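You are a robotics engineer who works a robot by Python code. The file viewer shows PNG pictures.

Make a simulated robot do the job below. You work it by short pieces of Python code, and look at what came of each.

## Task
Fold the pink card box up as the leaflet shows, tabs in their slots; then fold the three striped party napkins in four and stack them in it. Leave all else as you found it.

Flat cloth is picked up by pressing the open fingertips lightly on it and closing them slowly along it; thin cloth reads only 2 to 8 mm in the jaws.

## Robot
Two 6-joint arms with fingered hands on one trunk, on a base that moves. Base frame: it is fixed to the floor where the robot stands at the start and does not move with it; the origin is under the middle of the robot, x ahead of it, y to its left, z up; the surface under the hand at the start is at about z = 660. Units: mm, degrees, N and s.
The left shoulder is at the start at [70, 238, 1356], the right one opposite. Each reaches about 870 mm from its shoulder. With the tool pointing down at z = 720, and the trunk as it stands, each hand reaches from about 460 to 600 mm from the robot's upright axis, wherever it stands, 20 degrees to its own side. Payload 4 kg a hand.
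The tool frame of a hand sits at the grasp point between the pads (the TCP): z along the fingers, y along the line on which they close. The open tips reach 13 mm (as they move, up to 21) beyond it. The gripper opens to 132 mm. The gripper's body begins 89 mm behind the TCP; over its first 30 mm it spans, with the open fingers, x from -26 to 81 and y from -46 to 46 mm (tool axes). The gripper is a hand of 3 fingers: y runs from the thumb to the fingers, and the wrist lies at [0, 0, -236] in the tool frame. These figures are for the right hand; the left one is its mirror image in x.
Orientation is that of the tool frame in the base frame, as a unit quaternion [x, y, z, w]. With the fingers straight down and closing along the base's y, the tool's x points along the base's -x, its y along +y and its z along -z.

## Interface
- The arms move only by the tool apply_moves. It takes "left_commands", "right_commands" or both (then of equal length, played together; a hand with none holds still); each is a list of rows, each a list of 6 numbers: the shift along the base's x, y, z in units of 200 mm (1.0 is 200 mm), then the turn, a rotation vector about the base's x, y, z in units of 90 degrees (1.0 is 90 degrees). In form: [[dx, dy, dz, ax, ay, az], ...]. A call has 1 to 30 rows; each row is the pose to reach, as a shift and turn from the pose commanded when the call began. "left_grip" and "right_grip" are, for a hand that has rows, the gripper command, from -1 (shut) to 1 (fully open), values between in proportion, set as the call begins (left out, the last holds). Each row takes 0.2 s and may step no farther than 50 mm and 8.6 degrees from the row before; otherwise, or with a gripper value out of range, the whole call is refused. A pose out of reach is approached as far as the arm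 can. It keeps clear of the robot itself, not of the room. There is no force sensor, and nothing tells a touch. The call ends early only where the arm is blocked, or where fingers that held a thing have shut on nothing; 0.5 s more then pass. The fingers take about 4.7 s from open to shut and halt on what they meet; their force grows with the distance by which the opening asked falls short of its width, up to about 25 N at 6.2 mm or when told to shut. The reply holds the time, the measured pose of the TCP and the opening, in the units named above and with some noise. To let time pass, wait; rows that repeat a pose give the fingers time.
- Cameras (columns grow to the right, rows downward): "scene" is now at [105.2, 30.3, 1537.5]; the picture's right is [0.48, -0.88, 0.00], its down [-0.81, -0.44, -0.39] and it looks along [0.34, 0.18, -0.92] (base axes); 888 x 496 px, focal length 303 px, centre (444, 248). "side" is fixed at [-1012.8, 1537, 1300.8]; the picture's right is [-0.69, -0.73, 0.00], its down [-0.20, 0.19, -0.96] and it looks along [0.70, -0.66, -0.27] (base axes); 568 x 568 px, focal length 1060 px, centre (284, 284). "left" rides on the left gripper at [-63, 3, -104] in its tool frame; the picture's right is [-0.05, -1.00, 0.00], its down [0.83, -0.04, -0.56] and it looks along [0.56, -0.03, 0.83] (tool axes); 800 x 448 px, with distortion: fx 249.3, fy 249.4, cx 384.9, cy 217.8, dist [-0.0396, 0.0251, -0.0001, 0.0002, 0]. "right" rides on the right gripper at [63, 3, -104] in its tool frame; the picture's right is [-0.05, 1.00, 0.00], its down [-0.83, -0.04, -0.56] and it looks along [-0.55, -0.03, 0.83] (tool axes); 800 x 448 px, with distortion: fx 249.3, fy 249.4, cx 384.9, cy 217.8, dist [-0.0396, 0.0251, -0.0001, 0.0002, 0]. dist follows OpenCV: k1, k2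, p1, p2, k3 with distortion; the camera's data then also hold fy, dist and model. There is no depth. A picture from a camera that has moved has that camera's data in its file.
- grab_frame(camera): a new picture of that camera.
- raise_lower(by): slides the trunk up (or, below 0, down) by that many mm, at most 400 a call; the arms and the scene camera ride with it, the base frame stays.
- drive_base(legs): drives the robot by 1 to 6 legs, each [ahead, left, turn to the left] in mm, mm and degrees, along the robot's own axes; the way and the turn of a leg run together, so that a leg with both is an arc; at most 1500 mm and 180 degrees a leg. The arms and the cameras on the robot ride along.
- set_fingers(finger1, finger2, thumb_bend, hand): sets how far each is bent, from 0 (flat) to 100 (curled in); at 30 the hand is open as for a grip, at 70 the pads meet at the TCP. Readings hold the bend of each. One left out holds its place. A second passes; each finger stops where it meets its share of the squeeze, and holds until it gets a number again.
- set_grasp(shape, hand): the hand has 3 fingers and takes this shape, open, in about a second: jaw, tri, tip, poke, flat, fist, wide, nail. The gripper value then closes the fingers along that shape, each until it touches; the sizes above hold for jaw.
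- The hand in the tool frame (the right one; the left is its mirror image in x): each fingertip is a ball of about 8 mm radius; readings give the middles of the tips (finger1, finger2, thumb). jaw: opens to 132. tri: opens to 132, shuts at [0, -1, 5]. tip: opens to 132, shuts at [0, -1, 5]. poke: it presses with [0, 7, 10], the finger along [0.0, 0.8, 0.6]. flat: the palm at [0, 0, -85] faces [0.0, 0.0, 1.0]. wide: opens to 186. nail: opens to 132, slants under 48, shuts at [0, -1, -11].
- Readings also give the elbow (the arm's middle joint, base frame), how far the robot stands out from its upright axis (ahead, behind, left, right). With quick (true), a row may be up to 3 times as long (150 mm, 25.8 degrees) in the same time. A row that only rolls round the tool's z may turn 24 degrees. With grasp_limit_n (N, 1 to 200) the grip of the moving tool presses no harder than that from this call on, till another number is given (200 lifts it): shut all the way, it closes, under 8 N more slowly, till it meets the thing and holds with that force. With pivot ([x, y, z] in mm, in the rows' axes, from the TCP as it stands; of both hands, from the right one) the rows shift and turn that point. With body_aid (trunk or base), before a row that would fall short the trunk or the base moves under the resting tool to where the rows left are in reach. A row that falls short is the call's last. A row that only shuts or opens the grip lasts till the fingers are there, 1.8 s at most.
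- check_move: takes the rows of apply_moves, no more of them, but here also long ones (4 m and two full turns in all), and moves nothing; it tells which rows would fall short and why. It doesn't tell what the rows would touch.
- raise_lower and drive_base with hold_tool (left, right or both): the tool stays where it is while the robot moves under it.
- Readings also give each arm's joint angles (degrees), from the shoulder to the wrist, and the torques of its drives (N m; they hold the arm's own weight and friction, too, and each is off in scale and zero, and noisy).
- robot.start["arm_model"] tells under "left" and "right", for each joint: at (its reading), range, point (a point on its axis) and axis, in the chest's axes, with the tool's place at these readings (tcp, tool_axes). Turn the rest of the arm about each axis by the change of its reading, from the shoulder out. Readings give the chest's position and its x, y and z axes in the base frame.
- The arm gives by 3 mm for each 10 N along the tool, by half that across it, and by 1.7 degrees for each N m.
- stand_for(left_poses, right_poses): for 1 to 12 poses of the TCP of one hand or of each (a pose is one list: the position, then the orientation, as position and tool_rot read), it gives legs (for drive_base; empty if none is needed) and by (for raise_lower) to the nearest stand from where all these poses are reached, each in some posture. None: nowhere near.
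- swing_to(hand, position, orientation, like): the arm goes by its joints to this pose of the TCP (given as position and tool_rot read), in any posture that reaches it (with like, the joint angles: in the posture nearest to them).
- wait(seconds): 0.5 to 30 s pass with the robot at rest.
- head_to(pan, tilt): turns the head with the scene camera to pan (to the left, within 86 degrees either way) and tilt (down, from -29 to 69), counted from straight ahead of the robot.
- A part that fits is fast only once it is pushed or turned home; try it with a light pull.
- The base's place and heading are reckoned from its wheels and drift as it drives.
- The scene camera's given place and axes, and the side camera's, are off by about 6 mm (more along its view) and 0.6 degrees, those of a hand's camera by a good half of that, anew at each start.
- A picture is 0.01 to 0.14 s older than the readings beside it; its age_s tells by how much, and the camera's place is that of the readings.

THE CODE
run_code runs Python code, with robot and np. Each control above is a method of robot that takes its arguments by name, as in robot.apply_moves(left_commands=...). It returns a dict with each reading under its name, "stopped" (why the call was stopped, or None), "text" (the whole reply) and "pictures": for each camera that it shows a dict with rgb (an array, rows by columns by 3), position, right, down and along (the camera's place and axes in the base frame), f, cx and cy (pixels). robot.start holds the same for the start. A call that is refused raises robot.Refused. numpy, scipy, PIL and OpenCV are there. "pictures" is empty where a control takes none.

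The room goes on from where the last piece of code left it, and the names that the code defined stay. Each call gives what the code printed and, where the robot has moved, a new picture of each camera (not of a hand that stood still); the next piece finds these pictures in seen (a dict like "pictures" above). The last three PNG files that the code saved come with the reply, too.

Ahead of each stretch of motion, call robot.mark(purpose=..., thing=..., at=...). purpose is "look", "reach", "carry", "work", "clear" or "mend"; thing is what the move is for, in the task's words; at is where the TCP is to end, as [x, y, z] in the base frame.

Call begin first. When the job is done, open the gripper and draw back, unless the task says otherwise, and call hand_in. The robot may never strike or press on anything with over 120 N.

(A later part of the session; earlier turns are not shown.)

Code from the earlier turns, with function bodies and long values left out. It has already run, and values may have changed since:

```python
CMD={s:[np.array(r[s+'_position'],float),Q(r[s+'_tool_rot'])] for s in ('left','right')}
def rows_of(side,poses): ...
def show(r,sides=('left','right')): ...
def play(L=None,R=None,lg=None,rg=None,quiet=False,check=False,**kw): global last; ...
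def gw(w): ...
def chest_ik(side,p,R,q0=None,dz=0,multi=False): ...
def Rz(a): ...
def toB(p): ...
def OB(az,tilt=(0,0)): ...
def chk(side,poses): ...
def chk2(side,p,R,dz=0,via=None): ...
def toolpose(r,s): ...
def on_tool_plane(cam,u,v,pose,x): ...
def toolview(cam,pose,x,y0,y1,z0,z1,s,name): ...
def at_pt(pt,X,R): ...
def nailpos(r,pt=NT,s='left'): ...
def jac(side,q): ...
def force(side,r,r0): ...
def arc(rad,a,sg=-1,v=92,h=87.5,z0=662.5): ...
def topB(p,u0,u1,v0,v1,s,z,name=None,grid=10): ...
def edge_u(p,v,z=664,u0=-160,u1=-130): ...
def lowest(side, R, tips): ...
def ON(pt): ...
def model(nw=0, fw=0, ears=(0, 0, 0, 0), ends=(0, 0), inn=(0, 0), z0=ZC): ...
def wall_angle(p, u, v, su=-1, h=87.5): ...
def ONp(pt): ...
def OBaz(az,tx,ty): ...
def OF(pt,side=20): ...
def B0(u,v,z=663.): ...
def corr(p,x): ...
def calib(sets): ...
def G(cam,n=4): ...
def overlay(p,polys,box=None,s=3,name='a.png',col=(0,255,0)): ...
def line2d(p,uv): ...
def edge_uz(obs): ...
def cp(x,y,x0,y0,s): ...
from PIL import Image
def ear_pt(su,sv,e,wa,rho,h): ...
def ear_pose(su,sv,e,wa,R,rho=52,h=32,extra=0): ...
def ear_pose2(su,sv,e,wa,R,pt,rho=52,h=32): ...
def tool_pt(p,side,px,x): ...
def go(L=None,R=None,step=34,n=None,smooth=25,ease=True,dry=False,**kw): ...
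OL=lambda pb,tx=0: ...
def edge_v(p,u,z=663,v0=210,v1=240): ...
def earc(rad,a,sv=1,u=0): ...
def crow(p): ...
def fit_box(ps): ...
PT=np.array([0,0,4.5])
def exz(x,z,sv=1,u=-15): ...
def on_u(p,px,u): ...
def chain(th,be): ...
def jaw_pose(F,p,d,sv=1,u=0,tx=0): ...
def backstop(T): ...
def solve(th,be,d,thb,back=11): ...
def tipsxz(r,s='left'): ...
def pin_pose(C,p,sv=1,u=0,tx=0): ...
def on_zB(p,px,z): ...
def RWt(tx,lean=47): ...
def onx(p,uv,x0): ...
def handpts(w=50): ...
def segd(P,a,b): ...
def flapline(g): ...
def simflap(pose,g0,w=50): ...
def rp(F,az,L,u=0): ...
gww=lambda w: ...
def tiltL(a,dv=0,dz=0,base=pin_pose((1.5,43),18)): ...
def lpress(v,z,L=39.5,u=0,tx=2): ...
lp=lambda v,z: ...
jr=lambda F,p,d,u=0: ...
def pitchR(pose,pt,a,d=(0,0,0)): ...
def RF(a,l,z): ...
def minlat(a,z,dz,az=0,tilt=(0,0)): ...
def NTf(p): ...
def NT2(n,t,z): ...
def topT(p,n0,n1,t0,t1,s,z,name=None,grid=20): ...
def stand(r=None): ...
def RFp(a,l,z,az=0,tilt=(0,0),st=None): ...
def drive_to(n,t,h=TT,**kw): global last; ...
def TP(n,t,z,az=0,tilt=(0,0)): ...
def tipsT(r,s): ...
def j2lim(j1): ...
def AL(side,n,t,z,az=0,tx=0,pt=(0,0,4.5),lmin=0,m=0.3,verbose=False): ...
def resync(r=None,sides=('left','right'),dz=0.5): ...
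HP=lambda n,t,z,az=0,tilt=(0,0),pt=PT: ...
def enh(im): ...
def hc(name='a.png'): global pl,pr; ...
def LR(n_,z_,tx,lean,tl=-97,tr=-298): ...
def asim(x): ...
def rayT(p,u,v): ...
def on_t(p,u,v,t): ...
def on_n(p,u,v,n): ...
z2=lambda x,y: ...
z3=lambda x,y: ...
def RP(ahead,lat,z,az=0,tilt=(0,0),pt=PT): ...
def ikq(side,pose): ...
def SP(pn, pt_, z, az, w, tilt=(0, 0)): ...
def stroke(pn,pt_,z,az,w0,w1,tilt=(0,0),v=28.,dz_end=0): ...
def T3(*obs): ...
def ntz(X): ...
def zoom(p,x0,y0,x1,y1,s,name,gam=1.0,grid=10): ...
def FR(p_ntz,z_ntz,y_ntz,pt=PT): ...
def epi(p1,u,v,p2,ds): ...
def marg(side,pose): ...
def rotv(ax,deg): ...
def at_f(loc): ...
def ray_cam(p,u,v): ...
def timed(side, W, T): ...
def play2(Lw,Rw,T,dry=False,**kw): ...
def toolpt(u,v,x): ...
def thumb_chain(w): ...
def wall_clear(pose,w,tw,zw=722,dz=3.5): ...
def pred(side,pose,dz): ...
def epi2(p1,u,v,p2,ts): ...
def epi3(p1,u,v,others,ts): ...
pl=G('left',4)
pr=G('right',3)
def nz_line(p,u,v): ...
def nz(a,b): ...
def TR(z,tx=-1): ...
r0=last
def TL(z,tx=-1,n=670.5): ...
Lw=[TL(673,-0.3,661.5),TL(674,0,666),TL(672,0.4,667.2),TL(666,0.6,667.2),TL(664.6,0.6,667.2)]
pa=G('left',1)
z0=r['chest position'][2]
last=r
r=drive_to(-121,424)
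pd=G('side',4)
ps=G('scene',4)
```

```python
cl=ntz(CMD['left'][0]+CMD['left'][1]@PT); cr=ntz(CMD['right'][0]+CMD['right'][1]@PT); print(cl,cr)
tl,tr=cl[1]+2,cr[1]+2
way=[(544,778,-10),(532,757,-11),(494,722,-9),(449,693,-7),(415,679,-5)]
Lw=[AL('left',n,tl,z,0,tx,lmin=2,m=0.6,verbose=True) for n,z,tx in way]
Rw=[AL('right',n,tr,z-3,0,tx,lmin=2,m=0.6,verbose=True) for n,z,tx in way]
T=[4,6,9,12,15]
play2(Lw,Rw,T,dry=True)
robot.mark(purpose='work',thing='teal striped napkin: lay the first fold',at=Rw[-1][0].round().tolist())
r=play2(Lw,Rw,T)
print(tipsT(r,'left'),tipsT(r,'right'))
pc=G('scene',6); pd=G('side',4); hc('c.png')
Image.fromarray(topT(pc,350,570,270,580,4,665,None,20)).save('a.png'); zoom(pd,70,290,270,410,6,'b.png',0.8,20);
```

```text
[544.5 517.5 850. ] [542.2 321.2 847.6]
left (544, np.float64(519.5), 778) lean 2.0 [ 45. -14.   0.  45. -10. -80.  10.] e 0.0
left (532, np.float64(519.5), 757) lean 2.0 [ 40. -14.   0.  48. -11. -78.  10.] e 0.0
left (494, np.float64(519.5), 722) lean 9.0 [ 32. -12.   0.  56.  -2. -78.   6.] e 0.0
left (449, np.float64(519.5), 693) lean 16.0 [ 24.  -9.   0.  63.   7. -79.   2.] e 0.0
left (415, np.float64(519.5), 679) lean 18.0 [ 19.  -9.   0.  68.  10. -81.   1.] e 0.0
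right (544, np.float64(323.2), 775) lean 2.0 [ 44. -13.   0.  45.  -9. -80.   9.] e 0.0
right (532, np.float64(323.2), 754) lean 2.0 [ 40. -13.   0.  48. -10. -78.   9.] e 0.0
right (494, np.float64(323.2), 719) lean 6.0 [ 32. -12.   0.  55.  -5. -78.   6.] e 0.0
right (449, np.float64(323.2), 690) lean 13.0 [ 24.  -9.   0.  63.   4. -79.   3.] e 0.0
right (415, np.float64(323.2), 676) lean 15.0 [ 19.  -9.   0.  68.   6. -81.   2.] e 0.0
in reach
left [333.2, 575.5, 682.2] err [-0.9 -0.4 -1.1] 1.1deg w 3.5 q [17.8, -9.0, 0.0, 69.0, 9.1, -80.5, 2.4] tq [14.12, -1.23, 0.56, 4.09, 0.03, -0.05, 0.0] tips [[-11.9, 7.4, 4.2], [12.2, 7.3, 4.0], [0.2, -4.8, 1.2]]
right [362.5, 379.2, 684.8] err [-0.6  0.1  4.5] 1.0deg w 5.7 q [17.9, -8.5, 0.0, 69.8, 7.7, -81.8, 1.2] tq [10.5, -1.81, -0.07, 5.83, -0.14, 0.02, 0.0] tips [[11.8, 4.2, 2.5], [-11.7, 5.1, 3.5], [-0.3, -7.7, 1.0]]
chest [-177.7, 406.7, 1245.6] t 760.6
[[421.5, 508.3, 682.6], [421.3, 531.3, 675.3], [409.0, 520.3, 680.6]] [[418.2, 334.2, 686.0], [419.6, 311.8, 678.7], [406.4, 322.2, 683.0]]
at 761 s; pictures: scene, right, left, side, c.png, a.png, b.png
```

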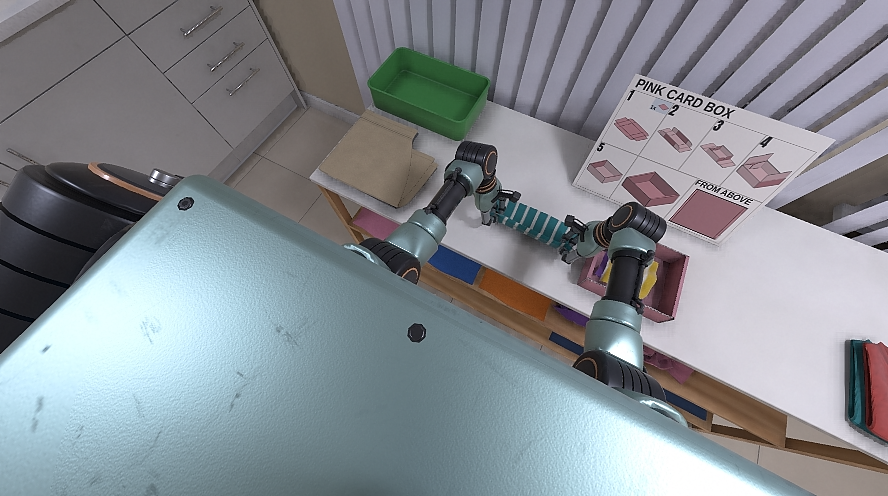

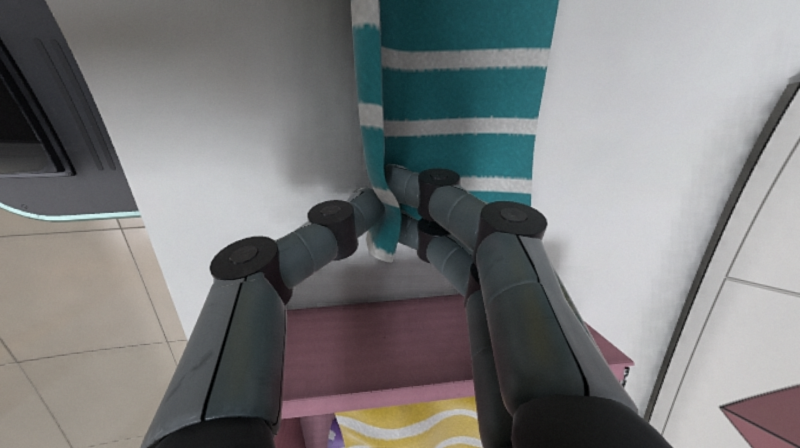

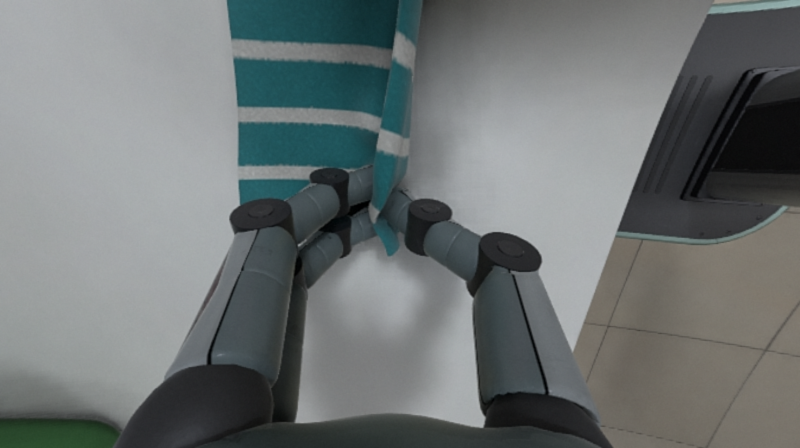

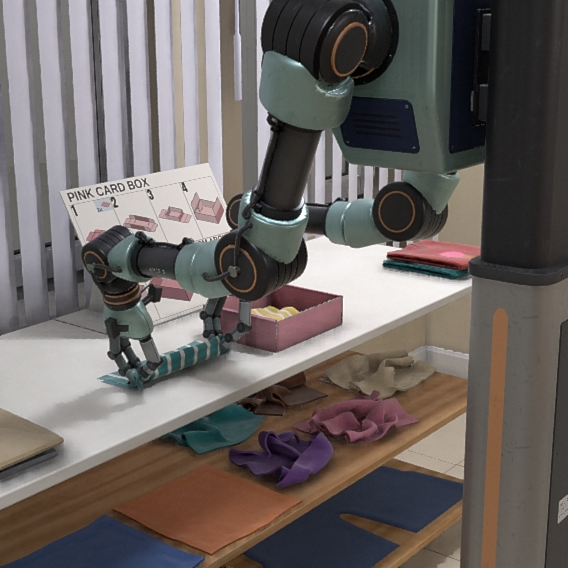

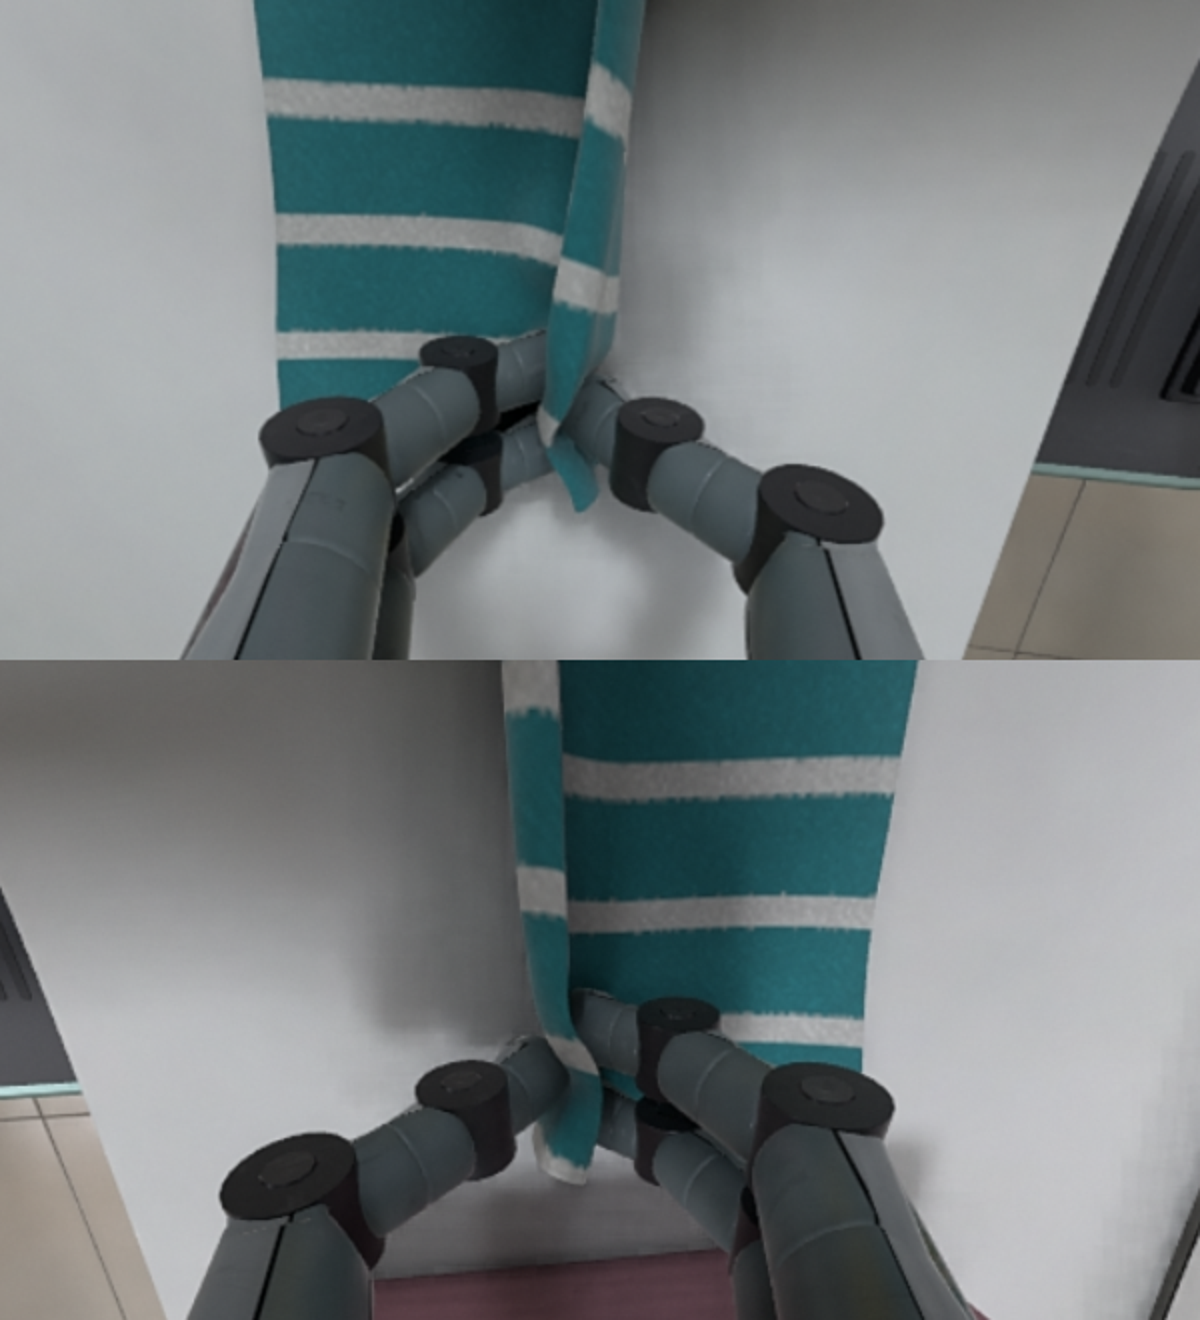

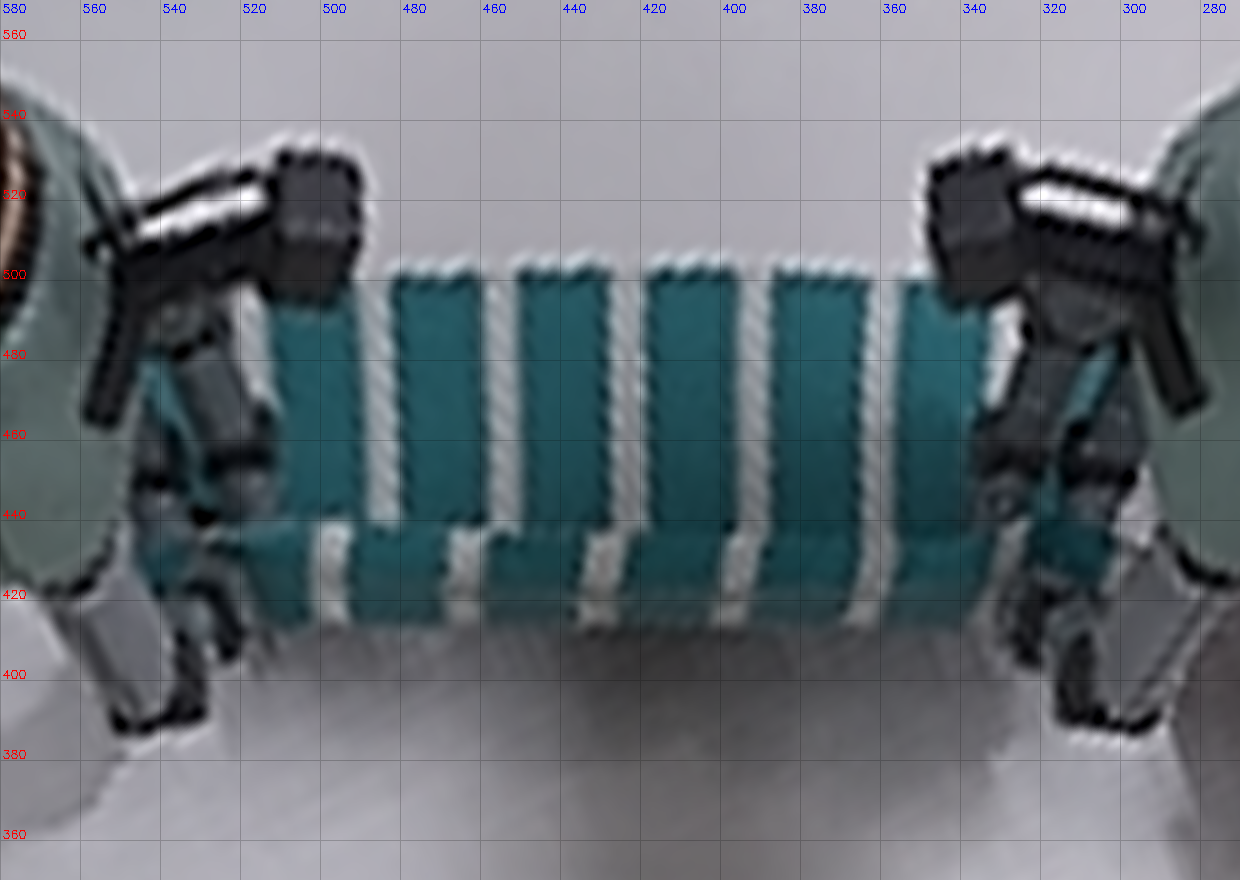

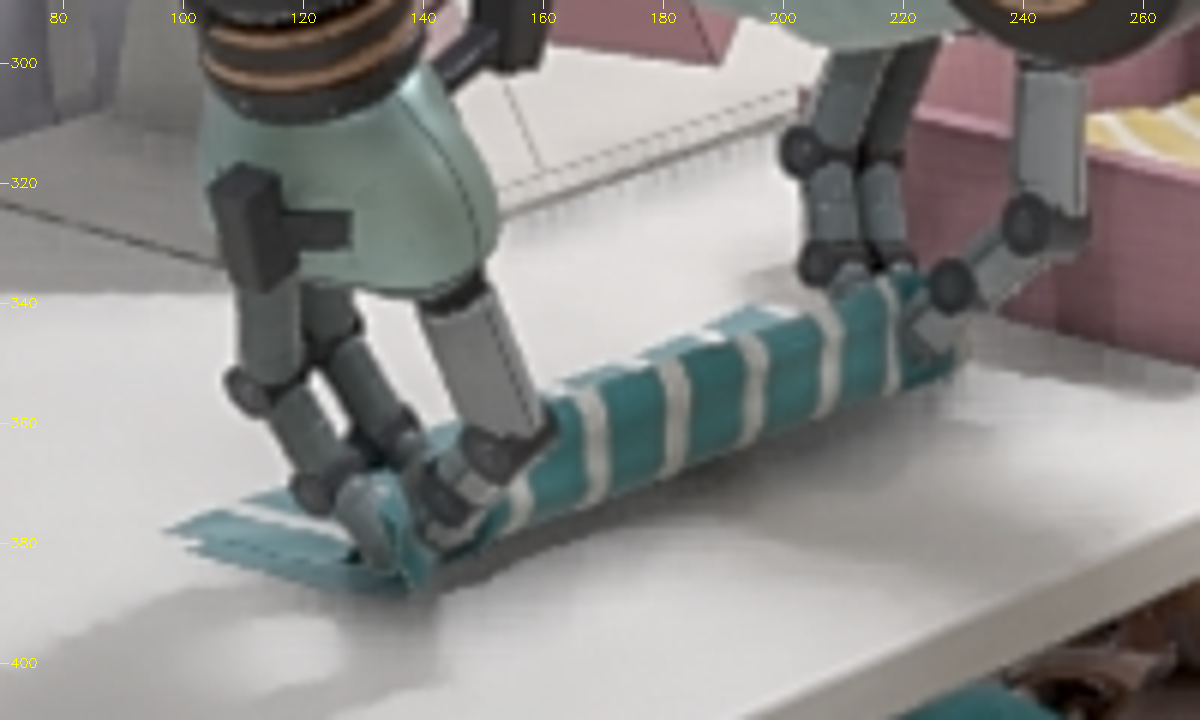

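```python
way=[(406,679,-3),(384,680,2),(370,690,5),(374,742,5)]
Lw=[AL('left',n,tl,z,0,tx,lmin=15,m=0.6,verbose=True) for n,z,tx in way]
Rw=[AL('right',n,tr,z-3,0,tx,lmin=14,m=0.6,verbose=True) for n,z,tx in way]
T=[3,8,10,13]
play2(Lw,Rw,T,dry=True)
robot.mark(purpose='clear',thing='teal striped napkin',at=Rw[-1][0].round().tolist())
r=play2(Lw,Rw,T,lg=gw(62),rg=gww(62))
pc=G('scene',6); pd=G('side',4); hc('c.png')
Image.fromarray(np.hstack([topT(pl,350,540,420,570,4,665,None,10),topT(pr,350,540,280,430,4,665,None,10)])).save('a.png'); zoom(pd,70,290,270,410,6,'b.png',0.8,20);
```

```text
left (406, np.float64(519.5), 679) lean 18.0 [ 19.  -9.   0.  68.  10. -83.   2.] e 0.0
left (384, np.float64(519.5), 680) lean 18.0 [ 18.  -9.   0.  69.  10. -88.   2.] e 0.0
left (370, np.float64(519.5), 690) lean 19.0 [ 18.  -8.   0.  71.  11. -93.   3.] e 0.0
left (374, np.float64(519.5), 742) lean 21.0 [  18.   -8.    0.   79.   14. -101.    5.] e 0.0
right (406, np.float64(323.2), 676) lean 15.0 [ 19.  -9.   0.  68.   6. -83.   2.] e 0.0
right (384, np.float64(323.2), 677) lean 16.0 [ 18.  -8.   0.  68.   8. -88.   2.] e 0.0
right (370, np.float64(323.2), 687) lean 16.0 [ 18.  -9.   0.  71.   8. -93.   3.] e 0.0
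right (374, np.float64(323.2), 739) lean 18.0 [  18.   -8.    0.   80.   10. -102.    5.] e 0.0
in reach
left [293.0, 569.8, 745.7] err [-1.2 -0.4 -0.5] 1.1deg w 61.8 q [17.1, -8.6, 0.0, 80.9, 13.2, -101.3, 6.2] tq [13.87, -2.6, 0.54, 3.8, 0.31, -0.07, -0.05] tips [[-12.0, 38.7, 4.9], [12.6, 39.3, 4.3], [-0.1, -40.1, 4.5]]
right [322.7, 372.6, 748.3] err [-0.7 -0.5  5. ] 1.1deg w 61.3 q [17.7, -7.9, 0.0, 81.2, 11.9, -102.8, 4.5] tq [10.48, -1.99, -0.07, 5.84, 0.32, -0.03, -0.06] tips [[11.6, 38.8, 5.4], [-11.6, 39.2, 5.0], [-0.4, -40.1, 4.0]]
chest [-177.9, 406.6, 1245.6] t 763.9
at 764 s; pictures: scene, right, left, side, c.png, a.png, b.png
```

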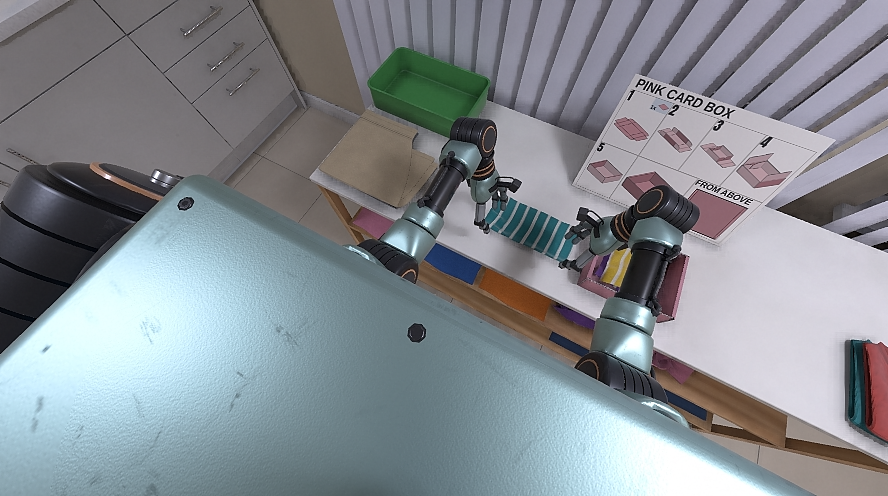

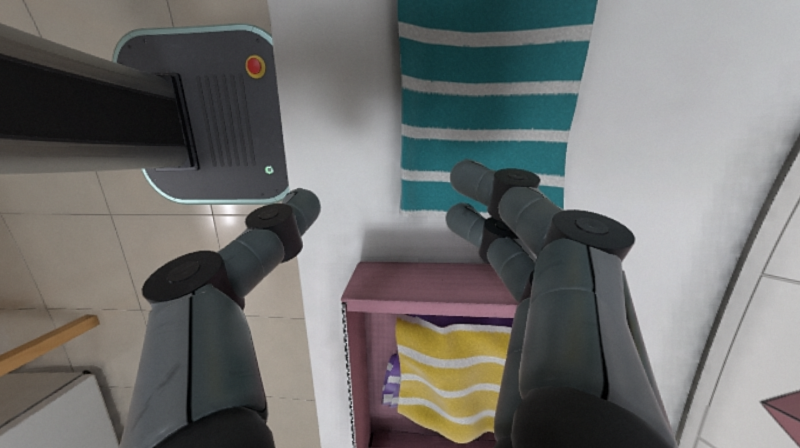

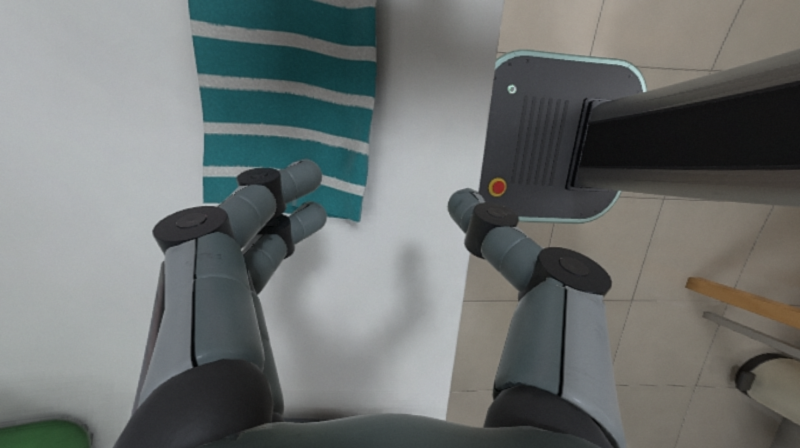

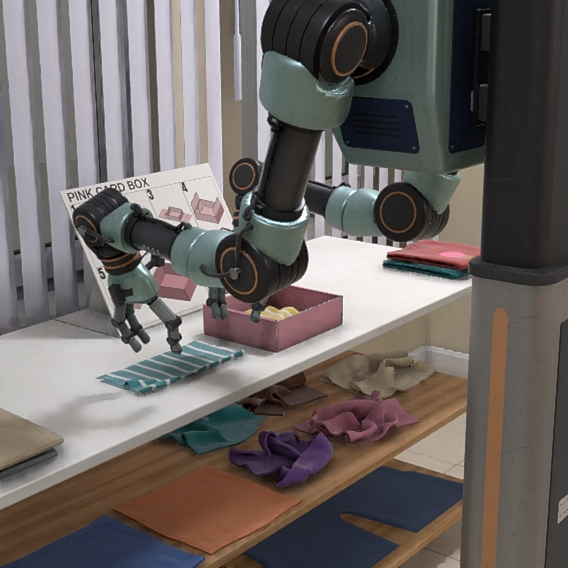

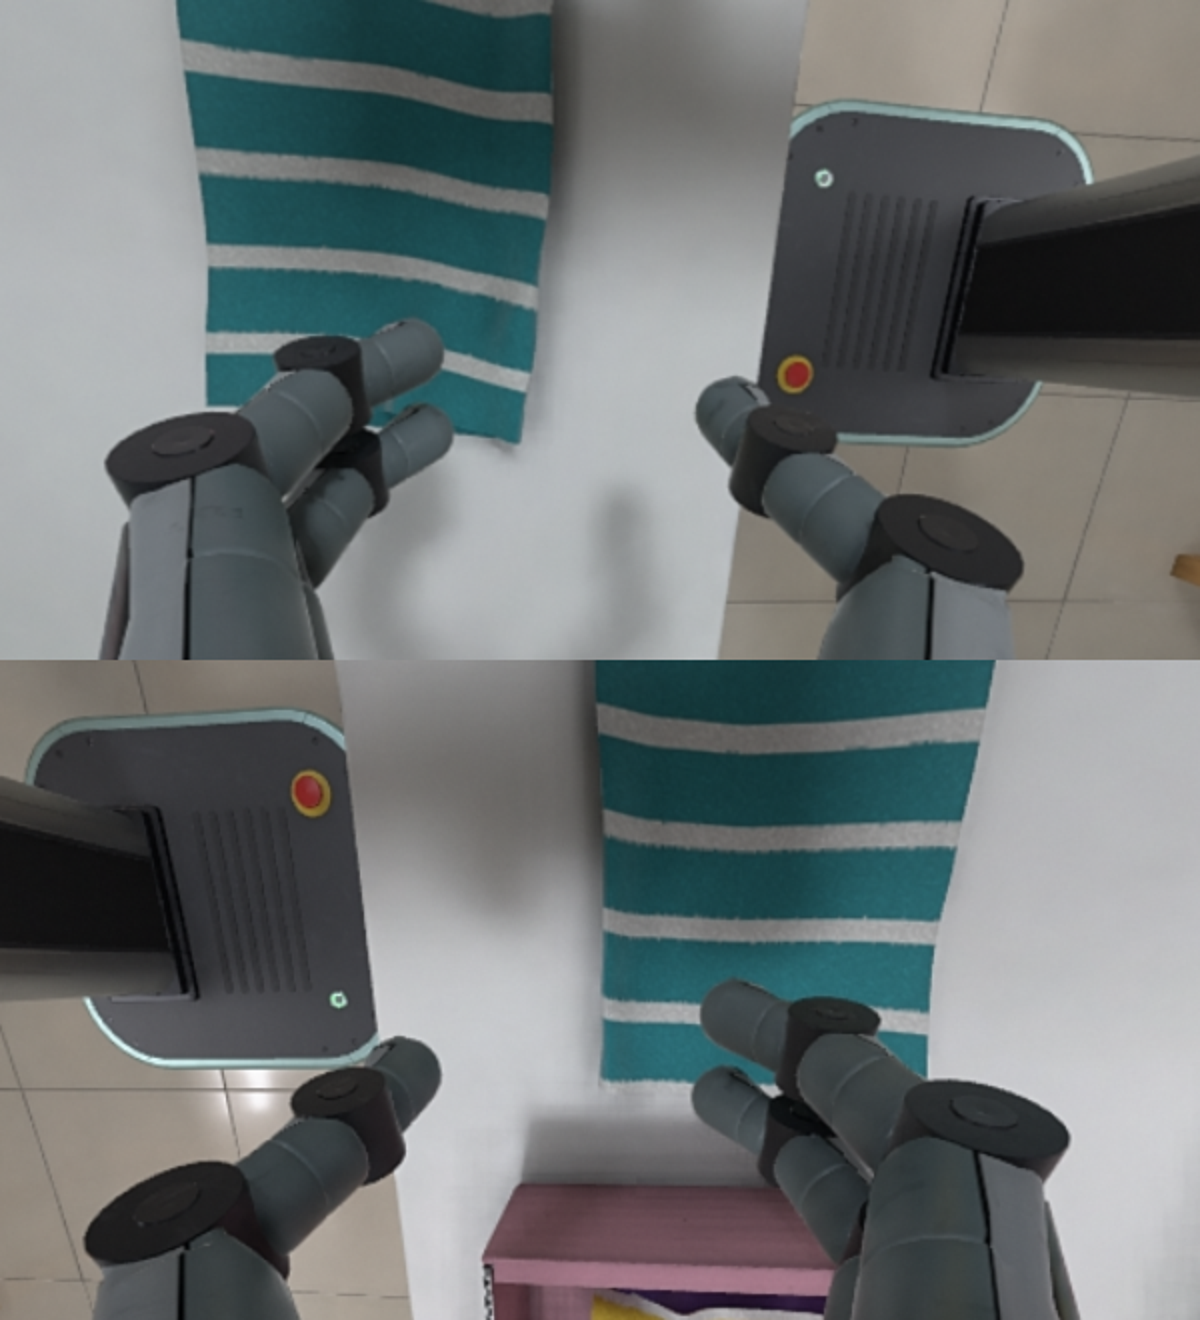

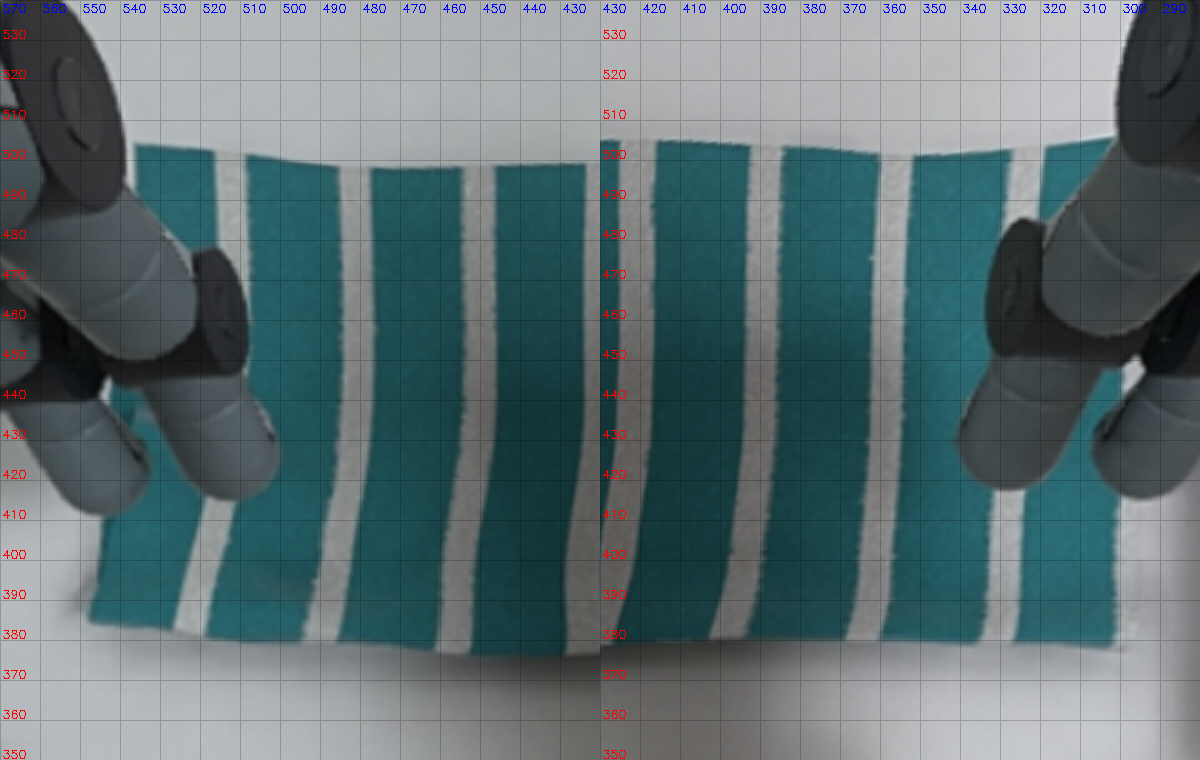

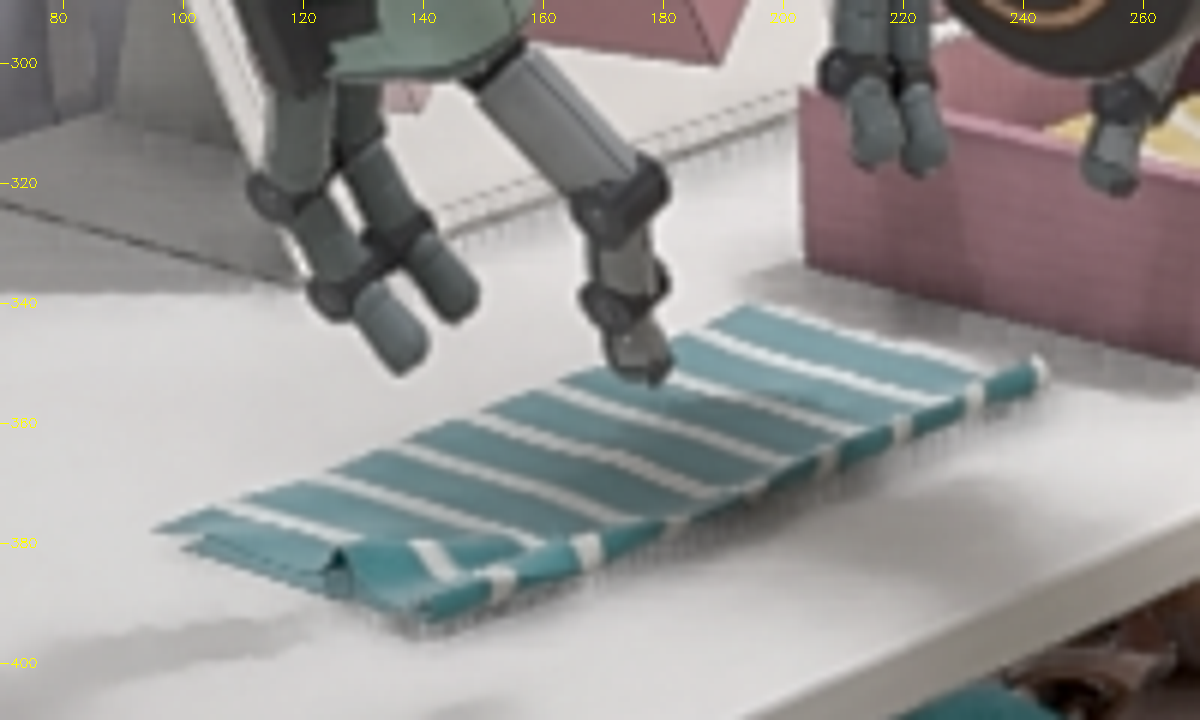

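```python
Lp=RP(575,140,775,0,(0,4)); Rw=[RP(540,-125,766,-40,(1,-12)),RP(570,-155,760,-90,(0,0))]
print(marg('left',Lp),[marg('right',w) for w in Rw])
robot.mark(purpose='reach',thing='teal striped napkin, middle for the second fold',at=NT2(424,420,762).round().tolist())
r=go(L=[Lp],R=Rw,n=14,ease=False)
r=drive_to(-146,577); resync()
ps=G('scene',4); pr=G('right',3)
Image.fromarray(np.vstack([topT(pr,360,530,280,560,4,665,None,10),topT(ps,360,530,280,560,4,665,None,10)])).save('a.png'); print(tipsT(r,'right'))
```

```text
(0.0, 2.4, [32.0, -10.0, 0.0, 67.0, -5.0, -99.0, 4.0]) [(0.0, 2.0, [25.0, -8.0, 0.0, 76.0, 4.0, -101.0, 44.0]), (0.0, 1.9, [30.0, -10.0, 0.0, 67.0, -9.0, -98.0, 94.0])]
left [369.5, 627.0, 778.5] err [-0.5  0.1 -1. ] 1.0deg w 61.8 q [30.7, -10.4, 0.0, 69.1, -5.2, -99.1, 5.1] tq [16.54, -3.18, 0.54, 4.17, 0.11, -0.04, -0.04] tips [[-12.0, 38.7, 4.9], [12.6, 39.3, 4.3], [-0.1, -40.1, 4.5]]
right [406.6, 333.8, 768.9] err [-1.1 -0.2  4.4] 0.9deg w 61.3 q [29.2, -10.2, 0.0, 69.9, -9.0, -98.5, 92.9] tq [12.06, -2.62, -0.24, 6.07, -0.02, 0.06, -0.05] tips [[11.6, 38.8, 5.4], [-11.6, 39.2, 5.0], [-0.4, -40.1, 4.0]]
chest [-177.3, 406.8, 1245.6] t 767.5
leg [-28.5, 150.1, 0.1] now [-147.4  577.6] 8.6 None
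left [316.8, 775.9, 778.6] err [-0.6  1.3 -0.9] 0.9deg w 61.8 q [30.6, -10.5, 0.0, 69.2, -5.3, -99.2, 5.1] tq [16.84, -2.51, 0.41, 3.9, 0.17, 0.01, -0.03] tips [[-12.0, 38.7, 4.9], [12.6, 39.3, 4.3], [-0.1, -40.1, 4.5]]
right [356.1, 483.5, 769.5] err [-0.5  1.6  5. ] 1.0deg w 61.3 q [29.1, -10.2, 0.0, 70.0, -9.2, -98.4, 93.2] tq [12.14, -2.8, -0.03, 5.85, -0.11, 0.05, -0.05] tips [[11.6, 38.8, 5.4], [-11.6, 39.2, 5.0], [-0.4, -40.1, 4.0]]
chest [-229.0, 554.5, 1245.6] t 769.4
[[435.0, 387.6, 764.4], [411.8, 387.0, 764.4], [422.2, 466.4, 765.4]]
at 769 s; pictures: scene, right, left, side, a.png
```

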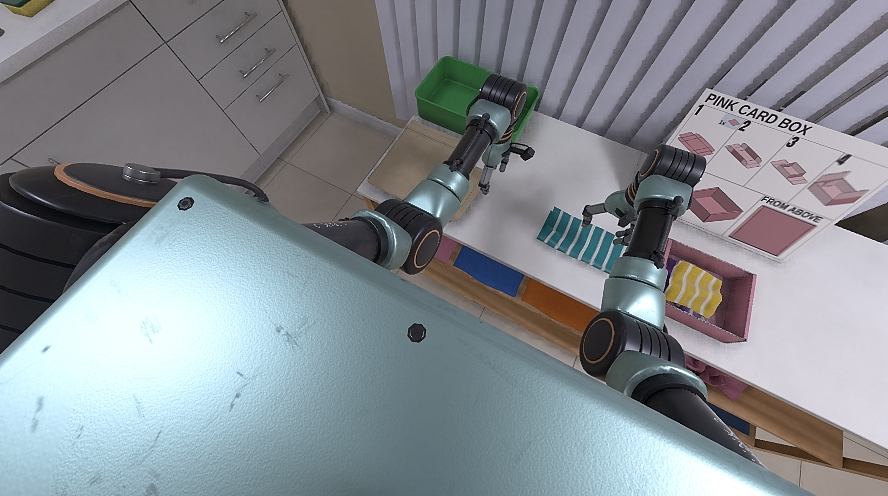

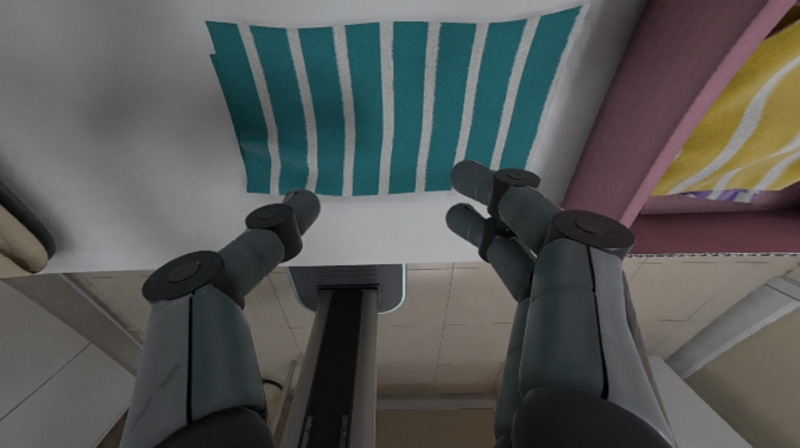

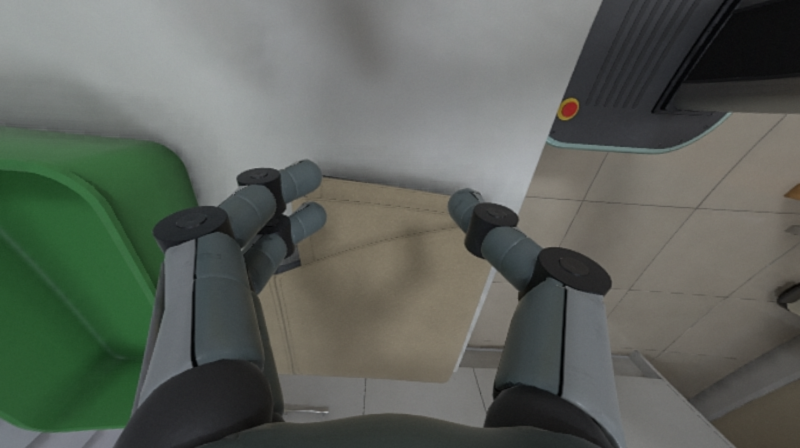

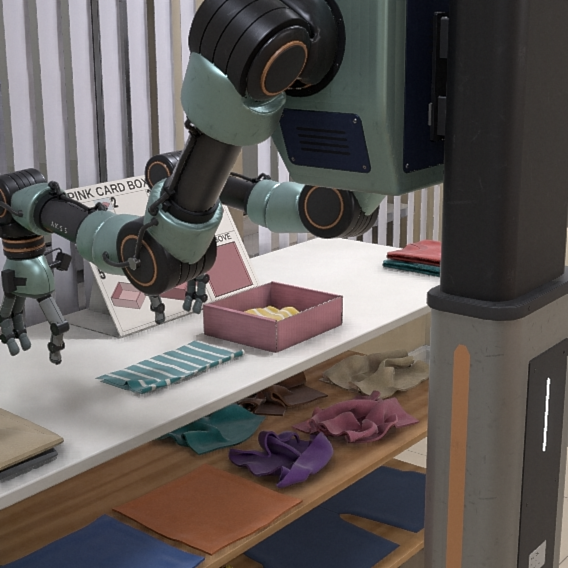

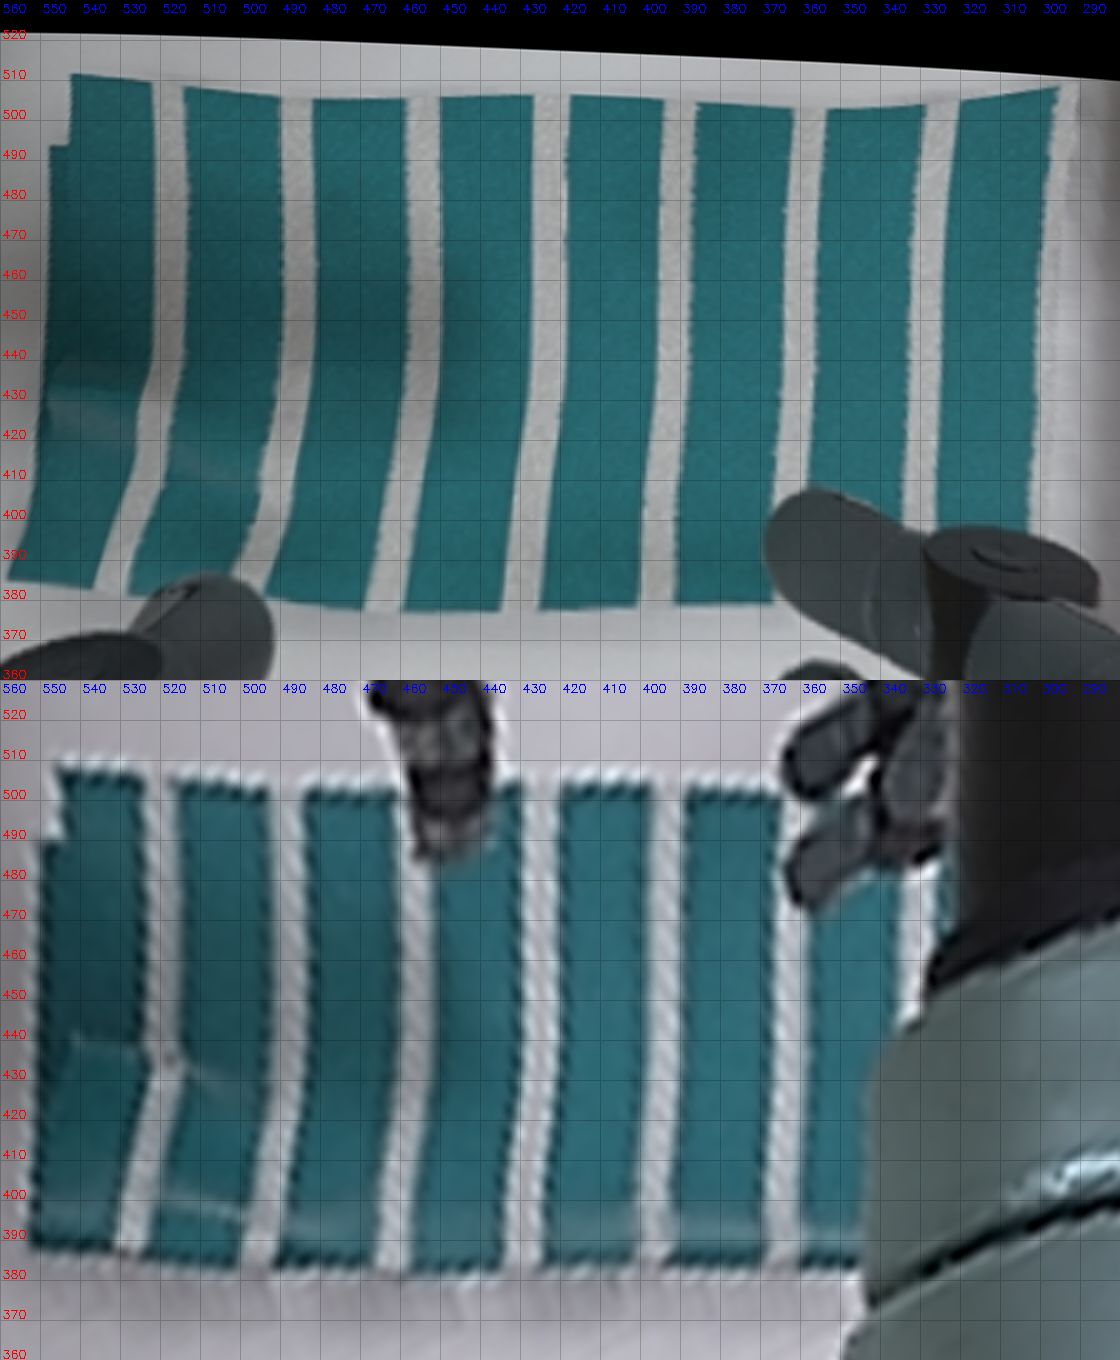

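```python
r0=last
def T2(z,ty): return HP(423,423.5,z,-92,(0,ty))
print(marg('right',T2(690,1.4)),marg('right',T2(665,1.4)),marg('right',T2(664,4.5)))
robot.mark(purpose='reach',thing='teal striped napkin, middle for the second fold',at=T2(665,1.4)[0].round().tolist())
r=play2(None,[T2(690,1.2),T2(664.8,1.2)],[4,8])
print(tipsT(r,'right'),force('right',r,r0),r['right_bend']); pr=G('right',2); zoom(pr,50,0,750,330,2,'a.png',grid=0);
Image.fromarray(topT(pr,360,520,280,560,5,664,None,10)).save('c.png')
```

```text
(0.0, 3.3, [32.0, -9.0, 0.0, 52.0, -9.0, -84.0, 98.0]) (0.0, 4.4, [33.0, -9.0, 0.0, 45.0, -9.0, -79.0, 99.0]) (0.0, 3.4, [34.0, -10.0, 0.0, 43.0, -13.0, -78.0, 101.0])
right [357.0, 480.2, 675.6] err [ 0.4 -0.6  6.3] 0.9deg w 61.3 q [31.5, -8.7, 0.0, 49.2, -8.7, -80.3, 97.9] tq [11.13, -2.1, -0.17, 4.33, 0.06, 0.2, -0.03] tips [[11.6, 38.8, 5.4], [-11.6, 39.2, 5.0], [-0.2, -39.6, 4.6]]
chest [-229.4, 553.1, 1245.7] t 771.4
[[433.8, 383.7, 671.1], [410.6, 384.0, 671.2], [424.4, 462.4, 670.2]] [-1.2  0.4  4.2] [51.0, 51.0, 51.0]
at 771 s; pictures: scene, right, side, a.png, c.png
```

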